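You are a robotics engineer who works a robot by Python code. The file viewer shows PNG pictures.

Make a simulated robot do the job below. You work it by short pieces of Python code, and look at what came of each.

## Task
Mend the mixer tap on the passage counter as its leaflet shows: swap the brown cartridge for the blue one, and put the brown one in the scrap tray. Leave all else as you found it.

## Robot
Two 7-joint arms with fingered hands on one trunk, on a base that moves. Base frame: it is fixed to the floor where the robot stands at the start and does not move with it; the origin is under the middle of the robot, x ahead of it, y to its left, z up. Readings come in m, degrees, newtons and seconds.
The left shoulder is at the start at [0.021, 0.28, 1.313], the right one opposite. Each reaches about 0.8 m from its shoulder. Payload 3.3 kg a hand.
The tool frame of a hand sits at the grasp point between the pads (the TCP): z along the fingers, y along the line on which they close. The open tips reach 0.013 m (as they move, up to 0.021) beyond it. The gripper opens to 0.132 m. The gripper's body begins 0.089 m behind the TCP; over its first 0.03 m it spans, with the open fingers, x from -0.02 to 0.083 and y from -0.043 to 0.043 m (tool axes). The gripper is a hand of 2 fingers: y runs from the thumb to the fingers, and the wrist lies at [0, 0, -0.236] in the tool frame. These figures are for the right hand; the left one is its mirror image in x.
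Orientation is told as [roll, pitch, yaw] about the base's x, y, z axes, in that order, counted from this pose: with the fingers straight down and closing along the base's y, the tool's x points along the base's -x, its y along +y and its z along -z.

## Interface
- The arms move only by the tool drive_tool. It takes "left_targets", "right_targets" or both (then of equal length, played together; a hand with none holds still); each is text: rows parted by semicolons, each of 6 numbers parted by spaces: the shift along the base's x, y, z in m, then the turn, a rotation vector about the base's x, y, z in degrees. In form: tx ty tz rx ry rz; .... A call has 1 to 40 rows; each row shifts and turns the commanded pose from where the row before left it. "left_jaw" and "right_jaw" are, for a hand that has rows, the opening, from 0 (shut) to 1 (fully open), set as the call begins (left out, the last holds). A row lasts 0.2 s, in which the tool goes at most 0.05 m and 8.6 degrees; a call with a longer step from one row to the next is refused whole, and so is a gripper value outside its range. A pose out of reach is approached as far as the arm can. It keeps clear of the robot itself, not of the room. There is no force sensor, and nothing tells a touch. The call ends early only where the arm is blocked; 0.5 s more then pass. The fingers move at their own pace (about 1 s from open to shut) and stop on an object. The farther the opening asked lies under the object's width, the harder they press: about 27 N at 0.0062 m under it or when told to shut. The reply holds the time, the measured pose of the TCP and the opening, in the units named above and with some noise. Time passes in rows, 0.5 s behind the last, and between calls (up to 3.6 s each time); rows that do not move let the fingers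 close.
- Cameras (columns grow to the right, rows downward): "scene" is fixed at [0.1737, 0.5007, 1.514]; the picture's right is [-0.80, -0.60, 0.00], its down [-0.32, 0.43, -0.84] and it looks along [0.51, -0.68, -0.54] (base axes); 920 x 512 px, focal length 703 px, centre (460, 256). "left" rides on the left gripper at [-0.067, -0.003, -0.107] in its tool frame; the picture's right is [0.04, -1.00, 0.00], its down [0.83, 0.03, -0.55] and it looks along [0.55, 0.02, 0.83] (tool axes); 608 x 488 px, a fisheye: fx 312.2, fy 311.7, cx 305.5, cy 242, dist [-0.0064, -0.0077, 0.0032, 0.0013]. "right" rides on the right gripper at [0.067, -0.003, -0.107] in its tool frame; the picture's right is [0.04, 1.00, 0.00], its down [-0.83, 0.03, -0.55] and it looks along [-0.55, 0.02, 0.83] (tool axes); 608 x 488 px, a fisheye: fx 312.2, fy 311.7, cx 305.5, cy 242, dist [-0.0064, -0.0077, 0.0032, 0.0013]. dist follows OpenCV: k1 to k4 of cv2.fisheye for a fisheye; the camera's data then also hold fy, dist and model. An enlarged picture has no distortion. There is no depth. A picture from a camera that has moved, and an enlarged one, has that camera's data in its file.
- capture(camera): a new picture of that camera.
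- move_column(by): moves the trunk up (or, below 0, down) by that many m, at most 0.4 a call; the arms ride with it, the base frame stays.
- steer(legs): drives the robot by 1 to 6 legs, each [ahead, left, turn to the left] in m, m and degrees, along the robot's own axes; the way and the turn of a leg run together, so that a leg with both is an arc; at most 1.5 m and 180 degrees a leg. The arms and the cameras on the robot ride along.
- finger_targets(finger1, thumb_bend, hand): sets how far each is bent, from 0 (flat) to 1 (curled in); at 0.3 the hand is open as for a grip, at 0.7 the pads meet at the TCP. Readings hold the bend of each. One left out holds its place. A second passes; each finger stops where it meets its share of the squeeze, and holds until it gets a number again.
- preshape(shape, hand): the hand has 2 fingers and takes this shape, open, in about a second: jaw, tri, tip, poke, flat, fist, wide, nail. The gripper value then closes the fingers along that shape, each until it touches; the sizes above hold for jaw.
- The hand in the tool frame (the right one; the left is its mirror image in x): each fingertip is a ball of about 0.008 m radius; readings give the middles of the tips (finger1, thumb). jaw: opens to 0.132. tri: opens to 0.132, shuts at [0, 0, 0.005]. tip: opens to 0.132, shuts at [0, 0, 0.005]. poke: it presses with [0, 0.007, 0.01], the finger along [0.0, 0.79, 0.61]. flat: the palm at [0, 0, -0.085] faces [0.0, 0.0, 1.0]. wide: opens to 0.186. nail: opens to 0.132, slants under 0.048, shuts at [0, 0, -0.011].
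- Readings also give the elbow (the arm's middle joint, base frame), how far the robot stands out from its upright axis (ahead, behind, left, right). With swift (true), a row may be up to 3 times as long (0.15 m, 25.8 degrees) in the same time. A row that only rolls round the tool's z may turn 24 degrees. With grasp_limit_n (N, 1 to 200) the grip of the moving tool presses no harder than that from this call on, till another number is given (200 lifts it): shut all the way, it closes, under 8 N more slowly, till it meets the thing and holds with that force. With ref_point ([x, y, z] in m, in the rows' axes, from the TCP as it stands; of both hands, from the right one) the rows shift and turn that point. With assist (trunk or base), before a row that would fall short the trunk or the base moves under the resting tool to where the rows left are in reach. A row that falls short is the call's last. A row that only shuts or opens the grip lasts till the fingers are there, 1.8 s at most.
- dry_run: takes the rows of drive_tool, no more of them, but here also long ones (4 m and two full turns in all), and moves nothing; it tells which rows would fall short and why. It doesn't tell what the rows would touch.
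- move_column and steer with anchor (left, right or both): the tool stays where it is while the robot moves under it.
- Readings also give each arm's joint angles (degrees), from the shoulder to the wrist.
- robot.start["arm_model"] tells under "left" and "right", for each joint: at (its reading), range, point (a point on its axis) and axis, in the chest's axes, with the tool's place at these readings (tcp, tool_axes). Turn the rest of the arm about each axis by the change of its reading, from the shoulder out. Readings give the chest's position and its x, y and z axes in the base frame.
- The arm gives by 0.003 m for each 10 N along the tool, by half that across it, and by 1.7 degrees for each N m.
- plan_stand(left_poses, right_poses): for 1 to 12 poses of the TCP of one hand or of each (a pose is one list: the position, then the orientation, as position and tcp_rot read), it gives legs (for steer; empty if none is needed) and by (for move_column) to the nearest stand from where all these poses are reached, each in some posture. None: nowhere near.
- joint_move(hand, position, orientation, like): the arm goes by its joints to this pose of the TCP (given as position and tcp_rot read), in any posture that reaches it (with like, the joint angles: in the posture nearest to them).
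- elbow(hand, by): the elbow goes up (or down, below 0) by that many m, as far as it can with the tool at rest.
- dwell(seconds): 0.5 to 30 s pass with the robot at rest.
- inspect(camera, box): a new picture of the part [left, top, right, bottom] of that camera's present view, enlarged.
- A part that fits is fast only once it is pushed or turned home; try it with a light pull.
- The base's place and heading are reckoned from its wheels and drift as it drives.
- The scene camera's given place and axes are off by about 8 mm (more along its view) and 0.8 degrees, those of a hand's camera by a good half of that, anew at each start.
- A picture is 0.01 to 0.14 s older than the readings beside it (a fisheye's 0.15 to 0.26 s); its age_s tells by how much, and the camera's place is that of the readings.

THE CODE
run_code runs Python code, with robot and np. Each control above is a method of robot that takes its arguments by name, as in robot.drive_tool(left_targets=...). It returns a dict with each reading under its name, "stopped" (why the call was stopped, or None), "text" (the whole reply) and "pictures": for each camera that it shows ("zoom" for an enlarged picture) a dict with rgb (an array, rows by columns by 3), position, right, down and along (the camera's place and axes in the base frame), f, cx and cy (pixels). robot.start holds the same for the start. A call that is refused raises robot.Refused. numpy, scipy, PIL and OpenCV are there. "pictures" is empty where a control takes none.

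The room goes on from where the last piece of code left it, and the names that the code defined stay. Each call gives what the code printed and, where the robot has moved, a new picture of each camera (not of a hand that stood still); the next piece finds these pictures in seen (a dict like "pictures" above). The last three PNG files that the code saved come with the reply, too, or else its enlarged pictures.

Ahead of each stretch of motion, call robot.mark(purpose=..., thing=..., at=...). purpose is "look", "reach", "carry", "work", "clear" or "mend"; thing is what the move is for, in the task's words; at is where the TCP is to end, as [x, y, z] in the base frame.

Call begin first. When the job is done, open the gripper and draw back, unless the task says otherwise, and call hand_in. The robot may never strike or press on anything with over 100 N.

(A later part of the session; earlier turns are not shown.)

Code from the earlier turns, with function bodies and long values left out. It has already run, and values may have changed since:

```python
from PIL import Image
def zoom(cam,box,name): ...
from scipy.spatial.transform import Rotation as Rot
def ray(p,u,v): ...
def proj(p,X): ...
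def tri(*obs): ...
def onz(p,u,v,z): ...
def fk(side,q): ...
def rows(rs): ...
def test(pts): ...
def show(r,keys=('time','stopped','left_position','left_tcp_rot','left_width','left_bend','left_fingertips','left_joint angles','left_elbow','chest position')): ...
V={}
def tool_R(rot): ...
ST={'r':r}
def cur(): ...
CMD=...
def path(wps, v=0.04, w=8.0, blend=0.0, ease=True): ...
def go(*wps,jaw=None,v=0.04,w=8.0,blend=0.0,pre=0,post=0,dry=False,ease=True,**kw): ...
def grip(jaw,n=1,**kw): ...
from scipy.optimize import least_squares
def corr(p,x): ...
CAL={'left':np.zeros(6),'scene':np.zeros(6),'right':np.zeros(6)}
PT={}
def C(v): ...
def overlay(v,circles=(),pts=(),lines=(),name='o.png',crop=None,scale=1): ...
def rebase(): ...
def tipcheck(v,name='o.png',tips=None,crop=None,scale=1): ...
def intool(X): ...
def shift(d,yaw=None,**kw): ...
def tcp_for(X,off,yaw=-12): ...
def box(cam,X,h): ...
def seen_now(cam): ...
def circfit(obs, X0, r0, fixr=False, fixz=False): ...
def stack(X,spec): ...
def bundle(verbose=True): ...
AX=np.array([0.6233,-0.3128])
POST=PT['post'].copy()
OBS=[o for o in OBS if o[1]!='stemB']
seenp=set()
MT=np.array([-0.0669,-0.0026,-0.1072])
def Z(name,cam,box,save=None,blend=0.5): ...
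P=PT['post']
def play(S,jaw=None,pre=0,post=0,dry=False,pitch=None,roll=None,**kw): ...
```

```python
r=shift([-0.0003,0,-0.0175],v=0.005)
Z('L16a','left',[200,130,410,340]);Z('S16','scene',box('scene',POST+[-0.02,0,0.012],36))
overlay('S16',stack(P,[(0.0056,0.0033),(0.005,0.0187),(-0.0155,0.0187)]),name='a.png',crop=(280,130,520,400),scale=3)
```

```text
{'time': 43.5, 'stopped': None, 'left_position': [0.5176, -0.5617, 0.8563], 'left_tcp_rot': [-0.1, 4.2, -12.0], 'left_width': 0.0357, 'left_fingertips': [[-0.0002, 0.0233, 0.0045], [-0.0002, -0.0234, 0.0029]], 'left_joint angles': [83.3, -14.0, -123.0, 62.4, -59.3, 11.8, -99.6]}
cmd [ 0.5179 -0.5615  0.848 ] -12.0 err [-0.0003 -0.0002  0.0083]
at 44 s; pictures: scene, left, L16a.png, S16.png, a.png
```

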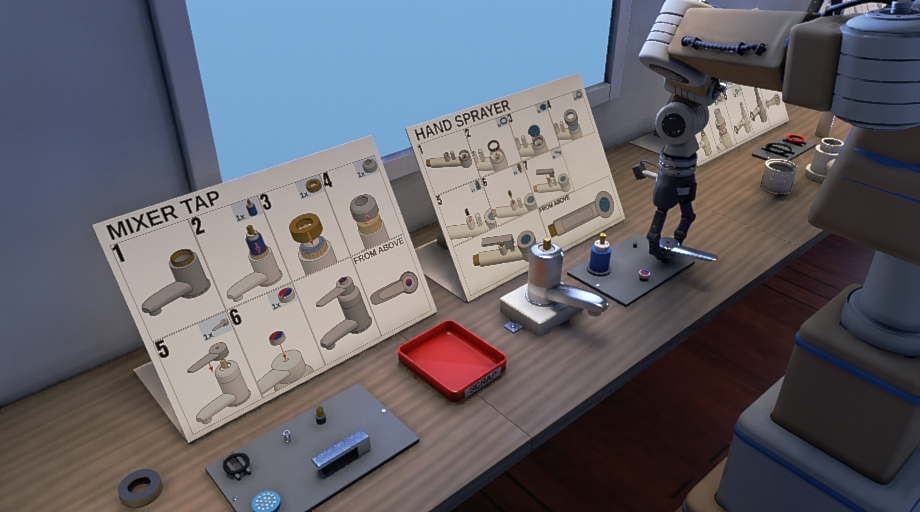

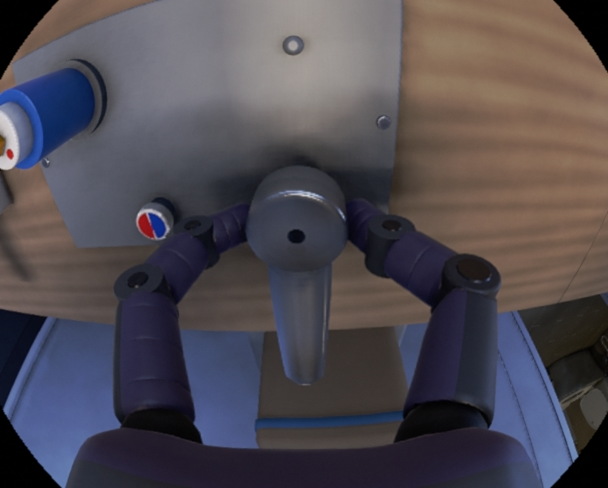

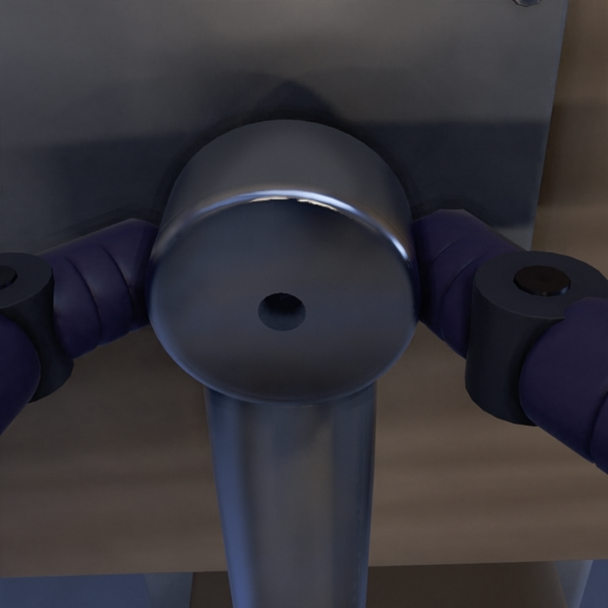

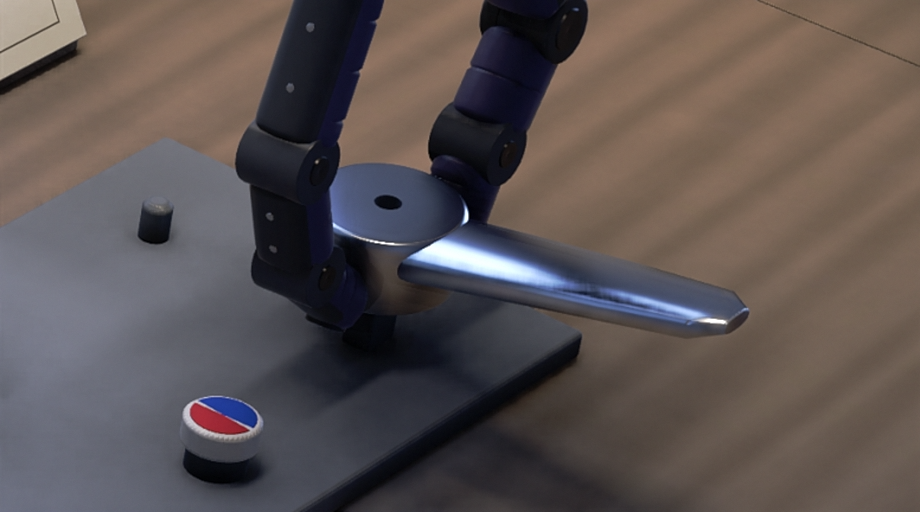

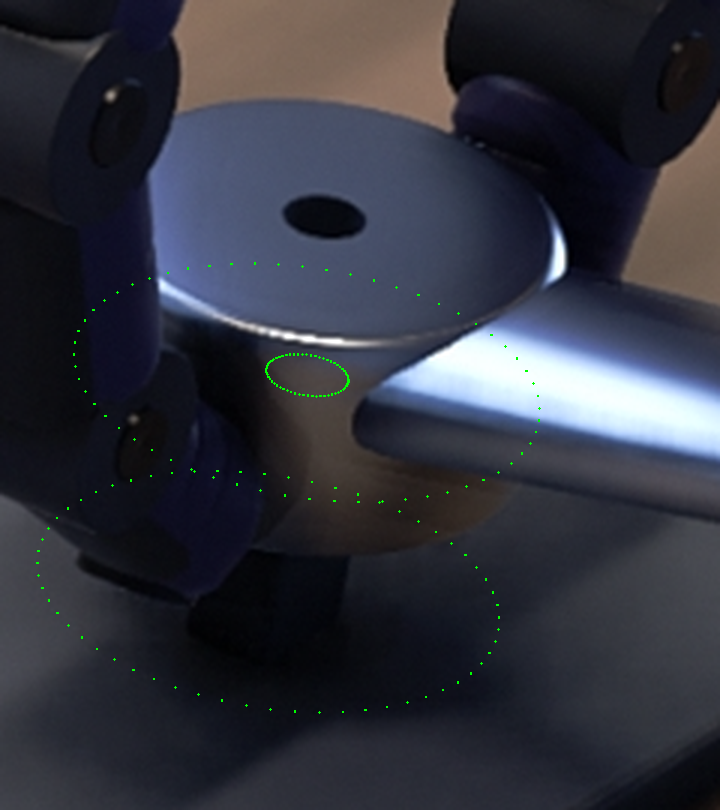

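```python
Z('L16b','left',[265,15,415,165]);Z('L16c','left',[40,130,200,290]);Z('R16','right',[520,110,590,180])
```

```text
at 44 s; pictures: L16b.png, L16c.png, R16.png
```

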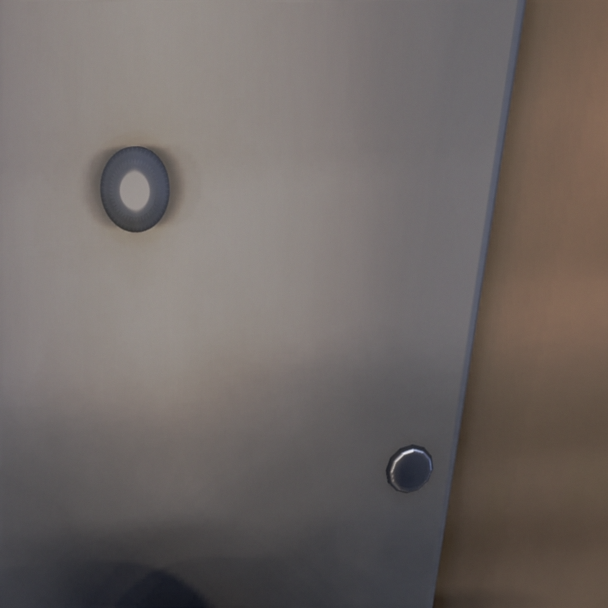

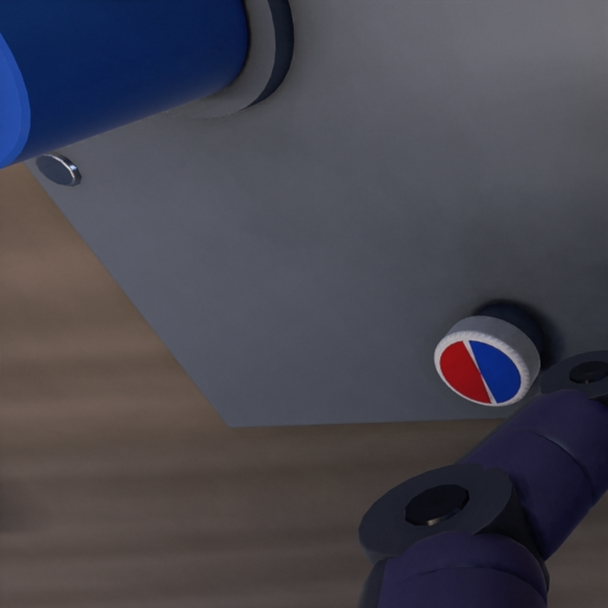

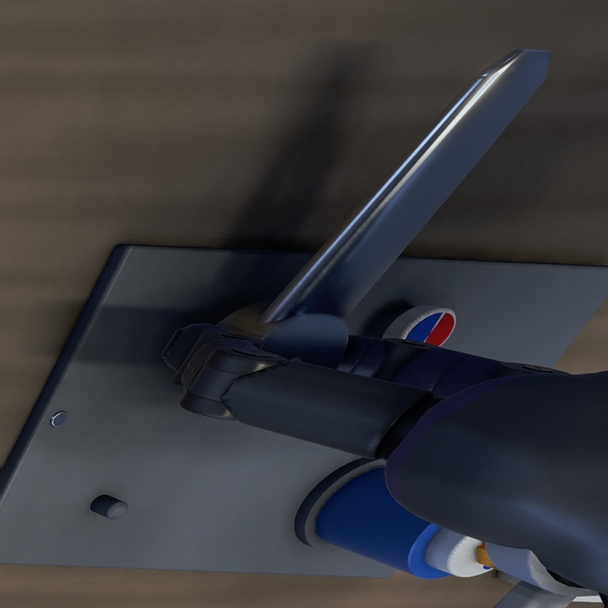

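```python
OBS+=[('L16b','peg',134.5,190.5),('L16b','s2',409.5,469),('L16c','s1',57,168),('L16c','c1',231,427),('L16c','bR',481,373),('S11','bR',457,271),('S14','bR',223.5,414),('L16a','h16',282,311.5),('S16','h16',388,202)]
def resect(views):
    # refine pose of left views taken at one stand from OBS landmarks
    ob=[o for o in OBS if o[0] in views and sum(q[1]==o[1] and V[q[0]]['cam']=='left' and q[0] not in views for q in OBS)>0]
    base={v:C(v) for v in views}
    def f(x):
        cc={v:corr(base[v],x) for v in views}
        return np.r_[np.ravel([proj(cc[v],PT[n])-[u,w] for v,n,u,w in ob]),x[:3]/0.0008,x[3:]/0.0015]
    s=least_squares(f,np.zeros(6),x_scale=1e-3);print('resect',s.x[:3],np.degrees(s.x[3:]),np.round(s.fun[:-6],1))
    for v in views: FIX[v]=corr(base[v],s.x)
FIX={}
_C=C
def C(v):
    if isinstance(v,str) and v in FIX: return FIX[v]
    p=V[v] if isinstance(v,str) else v
    return corr(p,CAL[p['cam']])
bundle()
resect(['L16a','L16b','L16c'])
NT=np.array([[0.9789,-0.2045,0],[0.2045,0.9789,0],[0,0,1]])
def cylfit(obs,ctr,X0,ptilt=0.1):
    # obs: (view,dz,r,[edge pts]); ctr: (view,dz,u,v) axis points. returns origin, tilt(n,t) deg
    def f(x):
        a=np.array([x[3],x[4],1]);a/=np.linalg.norm(a);res=[]
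        for v,dz,r,pts in obs:
            c=C(v);O=x[:3]+a*dz
            for u,w in pts:
                o,d=ray(c,u,w);Pp=o+d*((O-o)@a)/(d@a);res.append((np.linalg.norm(Pp-O)-r)*1000/0.2)
        for v,dz,u,w in ctr:
            o,d=ray(C(v),u,w);e=(x[:3]+a*dz-o);e=e-d*(e@d);res+=list(e*1000/0.15)
        res+=[x[3]/ptilt,x[4]/ptilt]
        return res
    s=least_squares(f,np.r_[X0,0,0],x_scale=1e-3);a=np.array([s.x[3],s.x[4],1]);a/=np.linalg.norm(a)
    print('res',np.round(s.fun,1));return s.x[:3],a
O,a=cylfit([('L16a',-0.0211,0.0184,[(289,119),(200,158),(378,160)]),('L16a',-0.0006,0.0184,[(283,404),(149,290),(417,285)]),('S16',-0.0006,0.0184,[(375,163),(469,212)]),('S16',-0.0211,0.0184,[(395,315),(440,304)])],[('L16a',0,282,311.5),('S16',0,388,202)],PT['h16'])
print('top',NT@(O-PT['post']),'bottom',NT@(O-0.0211*a-PT['post']),'tilt',np.degrees(NT@a)[:2])
```

```text
cost 38.502159406540784
left [0.0007 0.0033 0.0004] [-0.2144  0.5842 -0.0723]
scene [-0.0007  0.0026  0.0031] [ 0.0739 -0.296  -0.1435]
right [-0.0014 -0.0018 -0.0079] [ 0.0114  0.0263 -0.0656]
{'b7': [(0.6236), (-0.3143), (0.9961)], 'bR': [(0.5266), (-0.4868), (0.8439)], 'blue': [(0.6093), (-0.4629), (0.8841)], 'button': [(0.6236), (-0.3134), (0.9723)], 'c1': [(0.5192), (-0.4051), (0.8276)], 'c2': [(0.4789), (-0.5986), (0.828)], 'c3': [(0.6043), (-0.6247), (0.8285)], 'c4': [(0.6449), (-0.4311), (0.8275)], 'h14': [(0.5224), (-0.5609), (0.8814)], 'h16': [(0.5208), (-0.5607), (0.87)], 'hole': [(0.6233), (-0.313), (0.9654)], 'peg': [(0.5848), (-0.5756), (0.8392)], 'post': [(0.5202), (-0.5618), (0.8488)], 'red': [(0.5946), (-0.4709), (0.8839)], 'ring': [(0.5269), (-0.4871), (0.8365)], 's1': [(0.5808), (-0.4243), (0.8291)], 's2': [(0.5429), (-0.6056), (0.8293)], 'stem': [(0.6021), (-0.4669), (0.9016)], 'tabL':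 [(0.6379), (-0.2488), (0.8282)], 'tabR': [(0.6103), (-0.3793), (0.8269)]}
resect [-0.0003  0.0005 -0.0017] [ 0.0069 -0.022   0.0055] [-0.2 -0.5  0.4  0.6 -0.2  0.6 -0.1 -0.6]
res [ 2.8 -0.1 -1.   0.2  2.2  1.9  0.4  4.4 -0.3  1.5 -0.9 -1.2  0.4 -0.7 -0.1 -0.3 -0.1  0.5]
top [0.0003 0.001  0.0211] bottom [ 0.0007 -0.      0.    ] tilt [-1.0499  2.7739]
at 44 s; pictures: none, as the robot has not moved
```

```python
def nt(X): return NT@np.array(X)
c=C('S13b');z=onz(c,456,131,0.96);
zs=min(np.arange(0.95,0.97,0.0001),key=lambda z:np.linalg.norm(onz(c,456,132,z)[:2]-PT['hole'][:2]));print('stem top z',zs)
print('brown',[np.round(1000*nt(onz(c,u,v,zs-0.0004)-onz(c,456,132,zs))[:2],1) for u,v in [(393,131),(455,102),(520,134),(459,163)]])
c=C('L8e');q=[onz(c,u,v,PT['stem'][2]-0.0004) for u,v in [(185,236),(292,335),(246,417),(144,326)]]
print('blue',[ (round(1000*np.linalg.norm(q[i]-q[i-1]),1),round(np.degrees(np.arctan2(*nt(q[i]-q[i-1])[1::-1])),1)) for i in range(4)])
c=C('L8c');q=[onz(c,u,v,PT['post'][2]-0.0005) for u,v in [(274,313),(438,308),(405,408),(247,412)]]
print('post',[ (round(1000*np.linalg.norm(q[i]-q[i-1]),1),round(np.degrees(np.arctan2(*nt(q[i]-q[i-1])[1::-1])),1)) for i in range(4)])
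def boxlines(Cn,hn,ht,z0,z1):
    cs=[np.array(Cn)+NT.T@np.array([a*hn,b*ht,0]) for a,b in [(1,1),(1,-1),(-1,-1),(-1,1)]]
    L=[(c+[0,0,z0],c+[0,0,z1]) for c in cs]+[(cs[i]+[0,0,z1],cs[i-1]+[0,0,z1]) for i in range(4)]
    return L
P=PT['post']
overlay('S11',lines=boxlines(P,0.004,0.0058,-0.0205,0),name='a.png',crop=(600,20,780,200),scale=4)
im=Image.fromarray((255*(V['S16']['rgb']/255.)**0.55).astype('uint8'));V['S16g']=dict(V['S16'],rgb=np.array(im))
overlay('S16g',[(*(O[:2]),O[2],0.0033),(*(O-0.0211*a),0.0184)],lines=boxlines(P,0.004,0.0058,-0.0205,0),name='b.png',crop=(290,150,490,370),scale=4)
overlay('L1a',lines=boxlines(P,0.004,0.0058,-0.0205,0),pts=[PT['peg'],PT['s2']],name='c.png',crop=(420,150,608,420),scale=3)
```

```text
stem top z 0.9580999999999991
brown [array([4.5, 3.9]), array([ 4.3, -4.5]), array([-3.8, -4.8]), array([-3.7,  3.5])]
blue [(np.float64(8.4), np.float64(-50.2)), (np.float64(8.6), np.float64(-138.2)), (np.float64(8.8), np.float64(130.4)), (np.float64(8.7), np.float64(38.9))]
post [(np.float64(8.1), np.float64(1.5)), (np.float64(11.9), np.float64(-90.5)), (np.float64(8.1), np.float64(-178.4)), (np.float64(11.9), np.float64(89.2))]
at 44 s; pictures: a.png, b.png, c.png
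```

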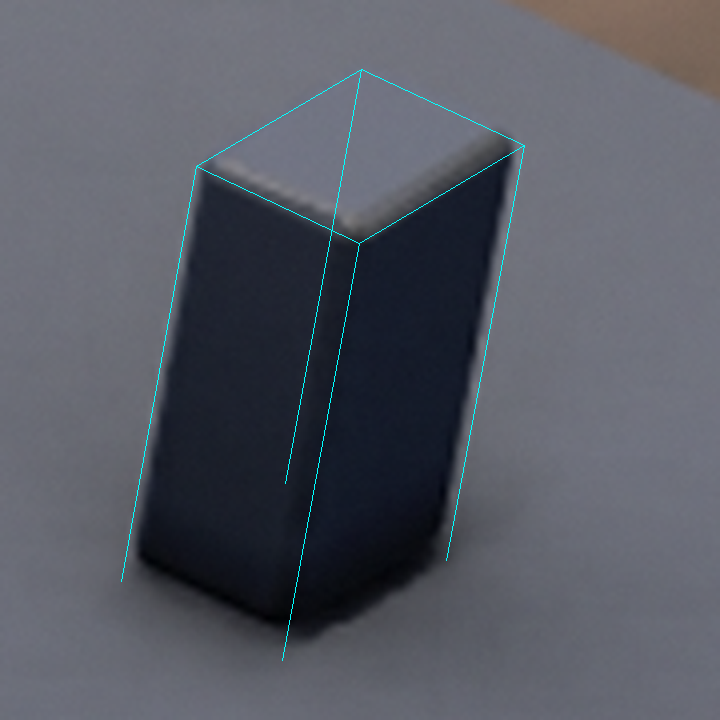

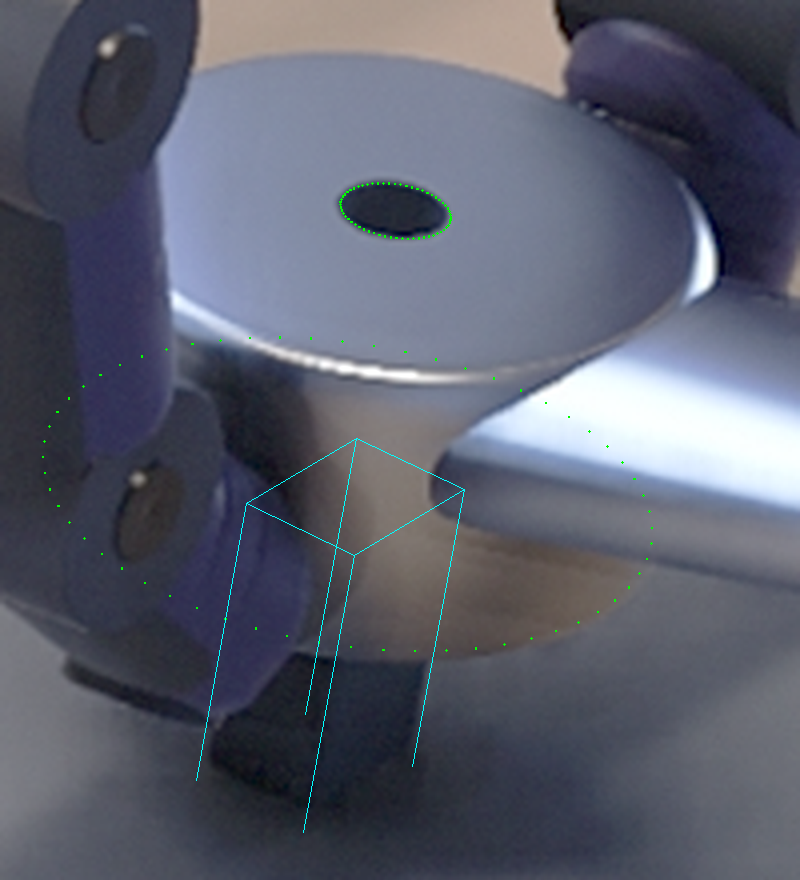

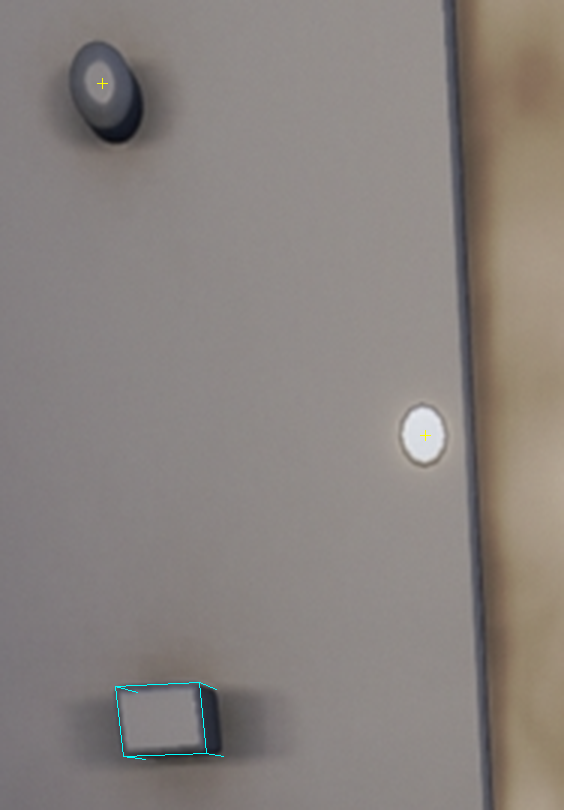

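```python
PEG=PT['peg'].copy()
robot.mark(purpose='mend',thing='lever of the mixer tap',at=[0.5821,-0.5753,0.845])
p=CMD['p']
r=go((p[0],p[1],0.868,-12),(0.5821,-0.5753,0.868,-12),(0.5821,-0.5753,0.853,-12),blend=0.01,v=0.02)
Z('L17a','left',[200,130,410,340]);Z('L17b','left',[20,100,440,400]);Z('S17','scene',box('scene',PEG+[-0.03,0,0.012],36))
overlay('S17',stack(PEG,[(0.0261,0.0033),(0.0255,0.0184),(0.005,0.0184)]),lines=[(PEG+[0,0,-0.011],PEG+[0,0,0.04])],name='a.png')
overlay('L17a',stack(PEG,[(0.0261,0.0033),(0.0255,0.0184),(0.005,0.0184)]),name='c.png')
```

```text
{'time': 44.6, 'stopped': None, 'left_position': [0.5476, -0.5687, 0.8672], 'left_tcp_rot': [-0.1, 4.4, -12.0], 'left_width': 0.0352, 'left_fingertips': [[-0.0002, 0.0233, 0.0045], [-0.0004, -0.024, 0.0033]], 'left_joint angles': [84.4, -16.7, -125.5, 53.1, -59.7, 18.8, -104.5]}
cmd [ 0.5821 -0.5753  0.853 ] -12.0 err [-0.0345  0.0066  0.0142]
at 45 s; pictures: scene, left, S17.png, a.png, c.png
```

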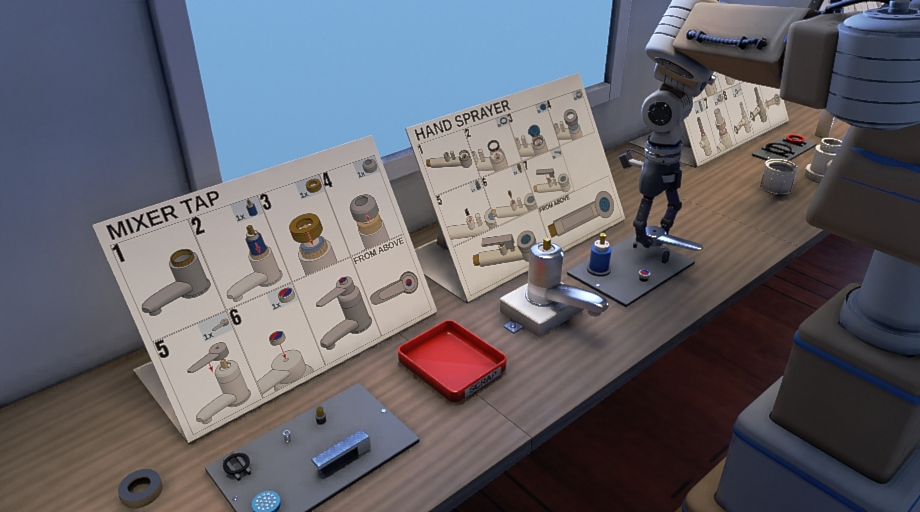

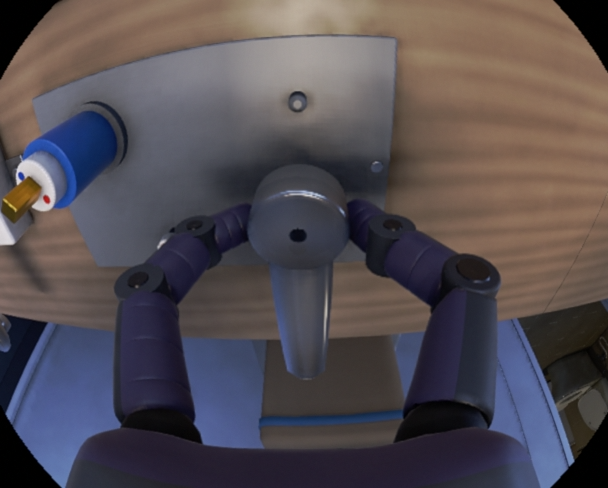

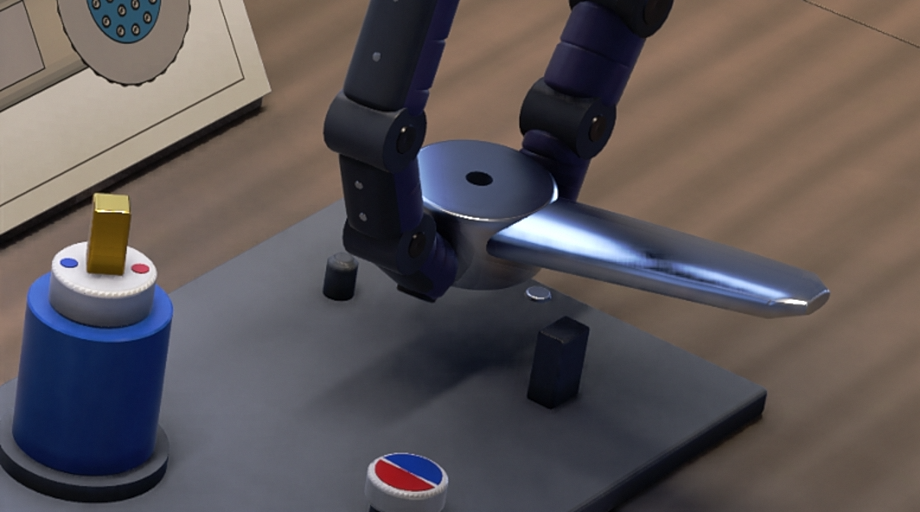

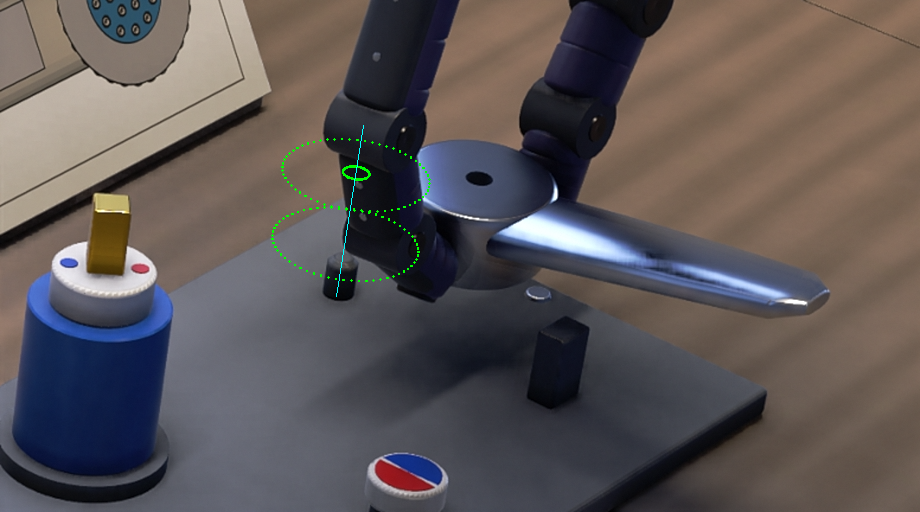

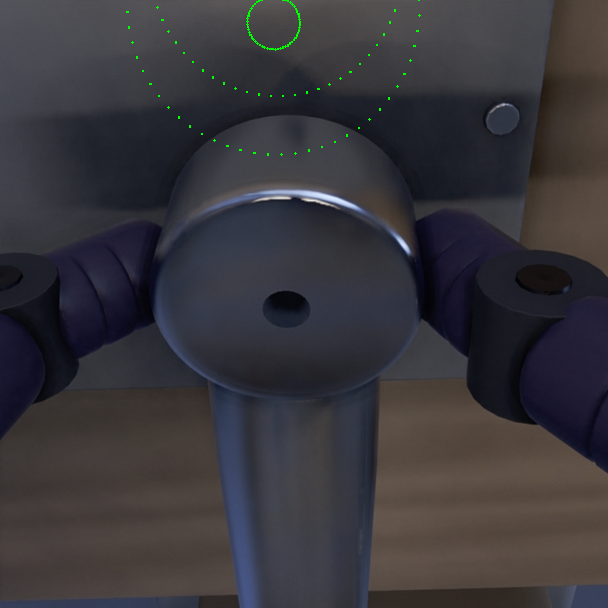

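```python
print(ST['r']['text'])
print(robot.dry_run(left_targets='0.017 -0.0035 0 0 0 0; 0.0175 -0.0031 0 0 0 0; 0 0 -0.025 0 0 0')['text'])
print(robot.plan_stand(left_poses=[[0.5821,-0.5753,0.843,0,6,-12],[0.602,-0.467,0.87,0,0,120],[0.6233,-0.3128,1.03,0,0,-12],[0.657,-0.13,0.87,0,0,-12]])['text'])
```

```text
time: 44.6
left_position: [0.5476, -0.5687, 0.8672]
left_tcp_rot: [-0.1, 4.4, -12.0]
left_width: 0.0352
left_shape: jaw
left_bend: [0.61, 0.59]
left_fingertips: [[-0.0002, 0.0233, 0.0045], [-0.0004, -0.024, 0.0033]]
left_joint angles: [84.4, -16.7, -125.5, 53.1, -59.7, 18.8, -104.5]
left_elbow: [0.4835, -0.4012, 1.2645]
left hand out of reach, approached as far as the arm can: row 4 (row 4: the arm would meet the robot's body; short by 0.013 m and 0.0 degrees)
right_position: [0.4463, -0.9689, 1.1401]
right_tcp_rot: [0.1, 0.1, -12.0]
right_width: 0.1319
right_shape: jaw
right_bend: [0.3, 0.3]
right_fingertips: [[0.0, 0.0736, 0.0053], [-0.0002, -0.0739, 0.0055]]
right_joint angles: [-34.3, 138.5, 34.4, 105.6, -67.4, 33.3, 51.1]
right_elbow: [0.2325, -0.999, 1.4874]
left joints allow a turn about the tool's z of: [10.0, -100.0]
trunk travel left (down, up): [-0.594, 0.167]
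robot x, y, heading: [0.1639, -0.5112, -12.0]
stands out: [0.488, 0.304, 0.342, 0.541]
chest position: [0.168, -0.5162, 1.3107]
chest axes: [[0.9781, -0.2081, -0.0095], [0.2081, 0.9781, 0.0021], [0.0089, -0.0041, 1.0]]
left hand would fall short: row 1, 2, 3 (row 1: the arm would meet the robot's body; short by 0.015 m and 0.0 degrees; the last pose is in reach with the trunk moved by -0.15 m; with assist the robot looks for a place from which the rows are in reach)
left fingertips at the last pose, as now bent (base frame): [[0.587, -0.551, 0.839], [0.577, -0.598, 0.84]]
legs: [[0.075, 0.0, 0.0]]
by: -0.1
at 45 s; pictures: scene
```

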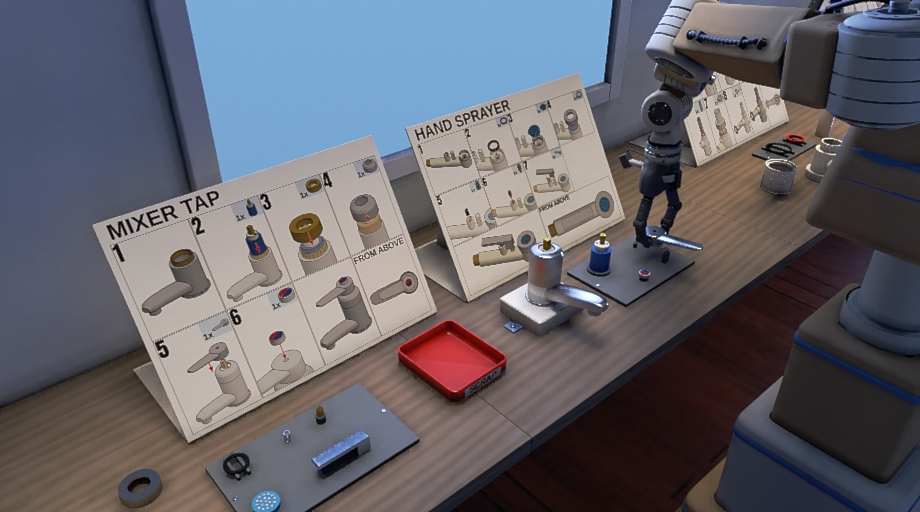

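```python
ty=np.array([0.2079,0.9781,0])
for dp in (-4.3,-2.3,-6):
    rv=ty*dp
    print(dp,robot.dry_run(left_targets=rows([[0.0,0,0,*rv],[0.017,-0.0035,0,0,0,0],[0.0195,-0.0035,0,0,0,0],[0,0,-0.027,0,0,0]]))['text'])
Z('L17c','left',[270,75,400,205])
```

```text
-4.3 left hand would fall short: row 3, 4 (row 3: the arm would meet the robot's body; short by 0.013 m and 0.0 degrees; the last pose is in reach with the trunk moved by -0.1 m; with assist the robot looks for a place from which the rows are in reach)
left fingertips at the last pose, as now bent (base frame): [[0.589, -0.552, 0.837], [0.579, -0.598, 0.838]]
-2.3 left hand would fall short: row 2, 3, 4 (row 2: the arm would meet the robot's body; short by 0.004 m and 0.0 degrees; the last pose is in reach with the trunk moved by -0.1 m; with assist the robot looks for a place from which the rows are in reach)
left fingertips at the last pose, as now bent (base frame): [[0.589, -0.552, 0.837], [0.579, -0.598, 0.838]]
-6 left hand would fall short: row 3, 4 (row 3: the arm would meet the robot's body; short by 0.005 m and 0.0 degrees; the last pose is in reach with the trunk moved by -0.05 m; with assist the robot looks for a place from which the rows are in reach)
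left fingertips at the last pose, as now bent (base frame): [[0.589, -0.552, 0.837], [0.579, -0.598, 0.838]]
at 45 s; pictures: scene, L17c.png
```

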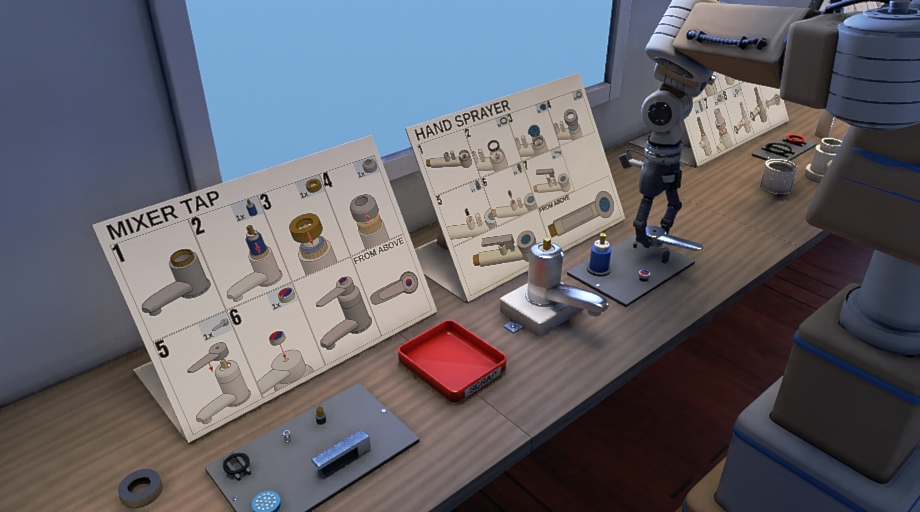

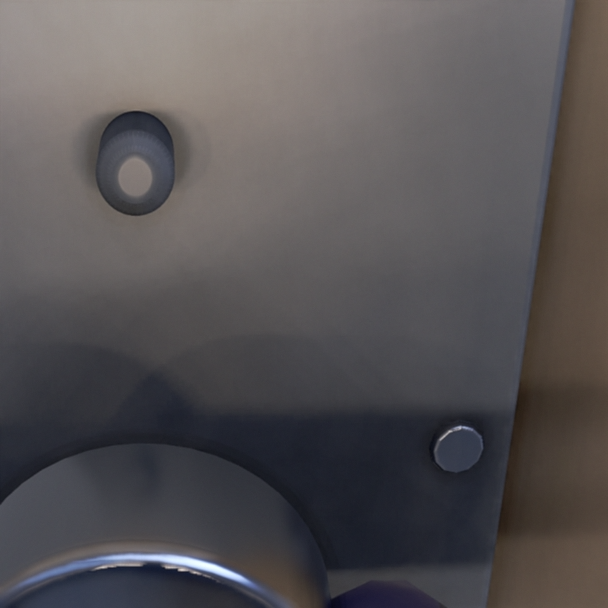

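```python
def test2(pts,dn,dt):
    p,rot=cur();R=Rot.from_euler('xyz',rot,degrees=True);off=NT.T@np.array([-dn,-dt,0]);rs=[]
    for q in pts:
        P_=np.array(q[:3])+off;Rn=Rot.from_euler('xyz',[0,q[4] if len(q)>4 else 0,q[3]],degrees=True)
        rs.append(list(P_-p)+list((Rn*R.inv()).as_rotvec(degrees=True)));p=P_;R=Rn
    print(robot.dry_run(left_targets=rows(rs))['text'].split('\n')[0])
for dn,dt in ((0.04,-0.04),(0.03,-0.05),(0.02,-0.06)):
    print(dn,dt)
    test2([(0.5476,-0.5687,0.867,-12,4),(0.583,-0.5755,0.84,-12,8),(0.583,-0.5755,0.95,-12),(*AX,1.03,-12),(*AX,0.92,-12),(*AX,0.92,-50),(*AX,0.92,90),(*AX,0.92,200),(*AX,1.03,90),(*AX,1.03,-12)],dn,dt)
    test2([(0.5476,-0.5687,0.867,-12,4),(*AX,1.03,-12),(0.657,-0.135,1.0,-12),(0.657,-0.135,0.87,-12),(0.657,-0.135,1.03,20),(0.602,-0.467,1.0,120),(0.602,-0.467,0.87,120),(0.602,-0.467,1.03,120),(*AX,1.03,-12)],dn,dt)
```

```text
0.04 -0.04
every row is in reach
every row is in reach
0.03 -0.05
every row is in reach
every row is in reach
0.02 -0.06
every row is in reach
every row is in reach
at 45 s; pictures: scene
```

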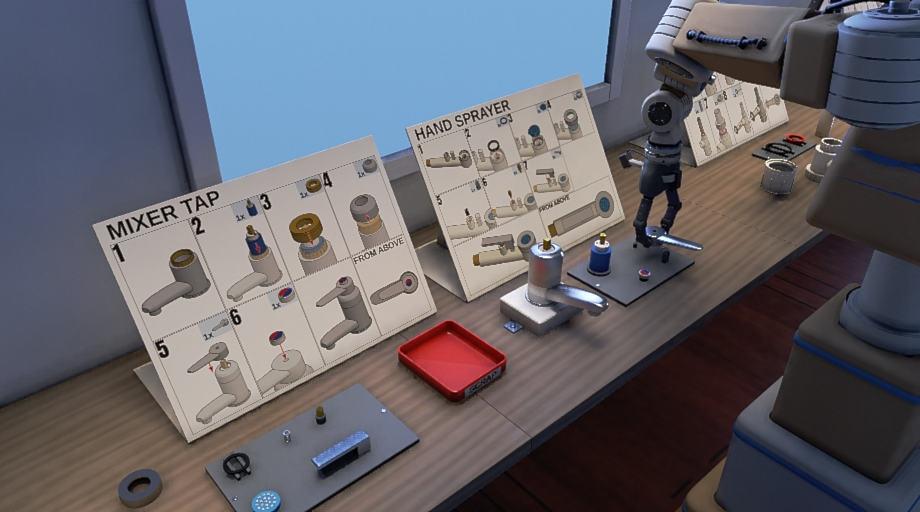

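```python
r=robot.steer(legs=[[0.035,-0.045,0]],anchor='left');ST['r']=r;print(r['text'])
CMD['p']=cur()[0].copy()
Z('L18a','left',[200,130,410,340]);Z('L18b','left',[270,75,400,205]);Z('S18','scene',box('scene',PEG+[-0.03,0,0.012],36))
```

```text
time: 46.7
left_position: [0.5472, -0.5672, 0.8692]
left_tcp_rot: [0.1, 4.5, -11.9]
left_width: 0.0352
left_shape: jaw
left_bend: [0.61, 0.59]
left_fingertips: [[-0.0002, 0.0233, 0.0045], [-0.0004, -0.024, 0.0033]]
left_joint angles: [84.4, -3.4, -118.5, 75.4, -62.1, 5.2, -99.4]
left_elbow: [0.5383, -0.3965, 1.2715]
right_position: [0.4705, -1.0208, 1.1399]
right_tcp_rot: [0.1, 0.1, -12.0]
right_width: 0.1319
right_shape: jaw
right_bend: [0.3, 0.3]
right_fingertips: [[0.0, 0.0736, 0.0053], [-0.0002, -0.0739, 0.0055]]
right_joint angles: [-34.8, 138.3, 34.4, 105.7, -67.0, 32.8, 51.3]
right_elbow: [0.2574, -1.0546, 1.4887]
trunk travel left (down, up): [-0.596, 0.165]
robot x, y, heading: [0.1863, -0.5654, -12.2]
stands out: [0.453, 0.303, 0.337, 0.541]
chest position: [0.1928, -0.5681, 1.3143]
chest axes: [[0.9781, -0.2077, -0.0092], [0.2078, 0.9782, 0.0017], [0.0087, -0.0035, 1.0]]
at 47 s; pictures: scene, right, L18a.png, L18b.png, S18.png
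```

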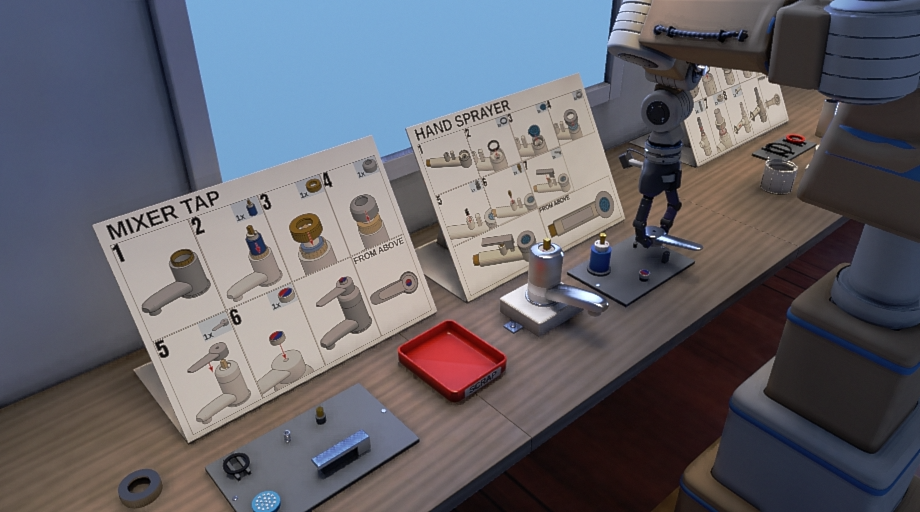

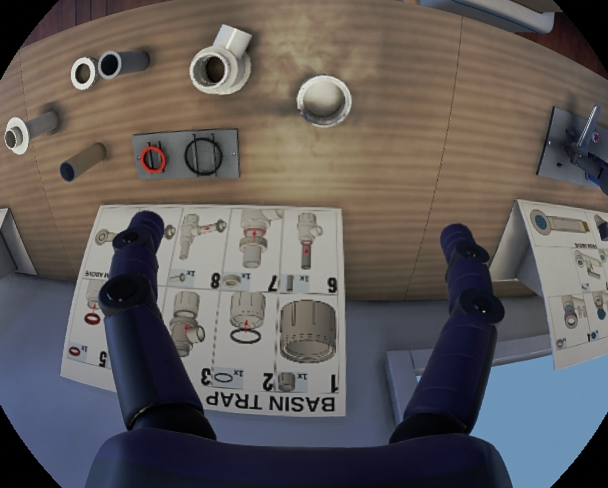

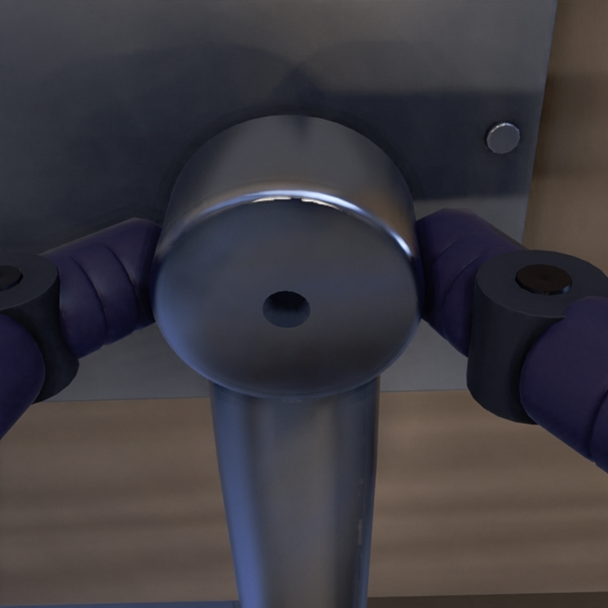

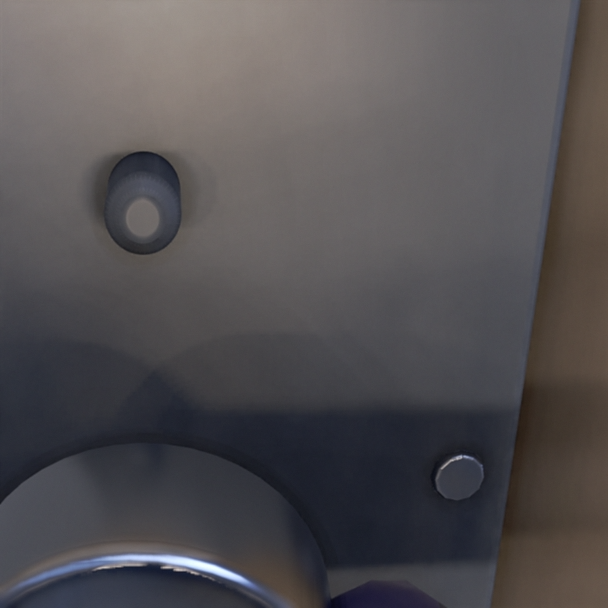

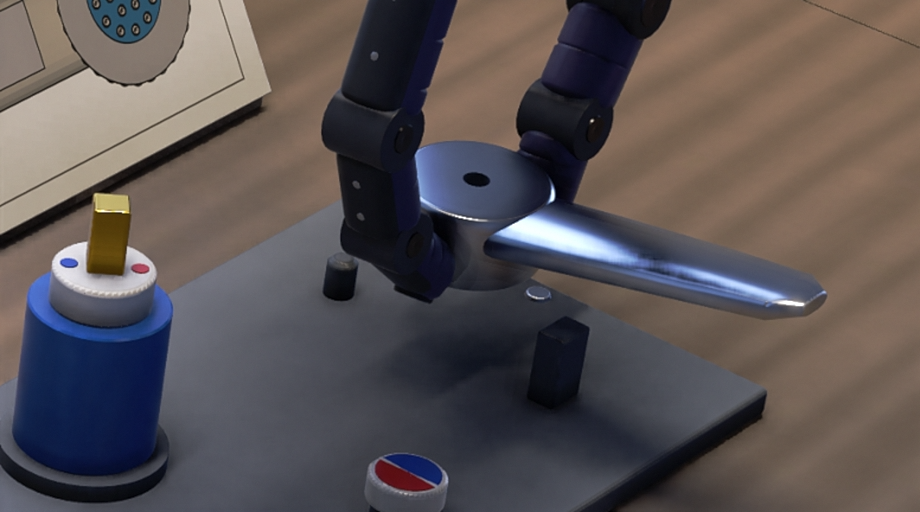

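```python
LM={}
def resect2(ob,views,sp=0.002):
    base={v:corr(V[v],CAL['left']) for v in views}
    def f(x):
        cc={v:corr(base[v],x) for v in views}
        return np.r_[np.ravel([proj(cc[v],PT[n])-[u,w] for v,n,u,w in ob]),x[:3]/sp,x[3:]/0.0015]
    s=least_squares(f,np.zeros(6),x_scale=1e-3)
    for v in views: FIX[v]=corr(base[v],s.x)
    d=FIX[views[0]]['position']-base[views[0]]['position']
    print('resect world shift',d,np.degrees(s.x[3:]),np.round(s.fun[:-6],1));return d
Z('L18a','left',[200,130,410,340]);Z('L18b','left',[270,75,400,205]);Z('L18c','left',[0,80,180,260])
d=resect2([('L18b','peg',142,217),('L18b','s2',459,477)],['L18a','L18b'])
def hubfit(lv,sv,lh,sh,Lb,Lt,Sb=(),St=()):
    O,a=cylfit([(lv,-0.0215,0.0186,Lb),(lv,-0.0008,0.0186,Lt),(sv,-0.0008,0.0186,St),(sv,-0.0215,0.0186,Sb)],[(lv,0,*lh),(sv,0,*sh)],tri((C(lv),*lh),(C(sv),*sh))[0])
    return O,a
O,a=hubfit('L18a','S18',(286,309),(476,179),[(290,114),(200,151),(380,155)],[(287,400),(153,295),(421,292)],[(488,291),(530,281)],[(465,141),(555,190)])
print('top',NT@(O-PEG),'bottom',NT@(O-0.0215*a-PEG),'tilt',np.degrees(NT@a)[:2])
```

```text
resect world shift [ 0.0001  0.0002 -0.0013] [ 0.0064  0.0008 -0.0083] [-0.   0.1 -0.  -0.2]
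res [ 1.8  0.8 -2.3 -1.2  0.5 -0.3  1.2  3.6 -2.1  4.1 -1.9 -0.8  1.2  0.   0.  -0.1 -0.3  0.4]
top [-0.0354  0.0014  0.0403] bottom [-0.0346  0.0008  0.0188] tilt [-2.2251  1.7698]
at 47 s; pictures: L18a.png, L18b.png, L18c.png
```

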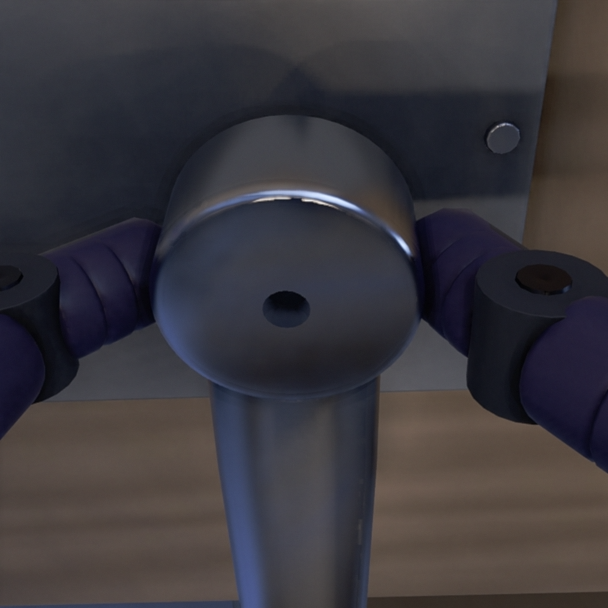

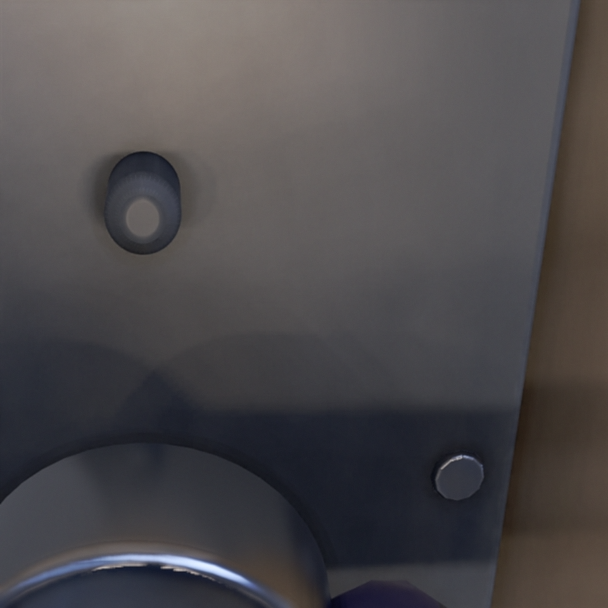

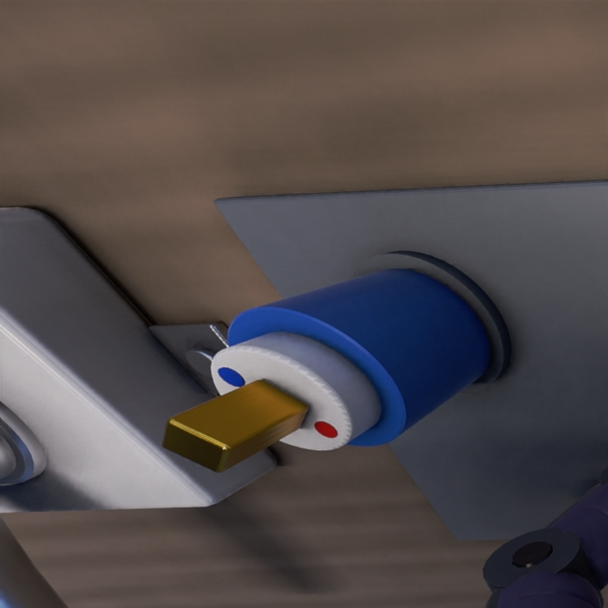

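```python
def W(n,t,z): return NT.T@np.array([n,t,z])/1000
robot.mark(purpose='carry',thing='lever of the mixer tap',at=[0.582,-0.575,0.844])
p=CMD['p'];e=p+W(34.9,-0.8,-17)
r=go((*(p+W(34.9,-0.8,-6)),-12),(*e,-12),blend=0.008,v=0.015,pitch=6.3,post=1)
Z('L19a','left',[200,130,410,340]);Z('L19b','left',[330,80,440,260]);Z('S19','scene',box('scene',PEG+[-0.03,0,0.012],36))
overlay('S19',stack(PEG,[(0.0233,0.0033),(0.0225,0.0186),(0.0018,0.0186)]),lines=[(PEG+[0,0,-0.011],PEG+[0,0,0.04])],name='a.png',crop=(240,110,480,330),scale=3)
overlay('L19a',stack(PEG,[(0.0233,0.0033),(0.0225,0.0186),(0.0018,0.0186)]),pts=[PT['s2']],name='c.png')
```

```text
{'time': 48.1, 'stopped': None, 'left_position': [0.5818, -0.5744, 0.851], 'left_tcp_rot': [0.4, 6.4, -12.0], 'left_width': 0.0352, 'left_fingertips': [[-0.0002, 0.0233, 0.0045], [-0.0004, -0.024, 0.0033]], 'left_joint angles': [81.6, -9.7, -123.9, 55.3, -60.3, 16.1, -110.0]}
cmd [ 0.5812 -0.5751  0.8522] -12.0 err [ 0.0006  0.0007 -0.0012]
at 48 s; pictures: scene, left, S19.png, a.png, c.png
```

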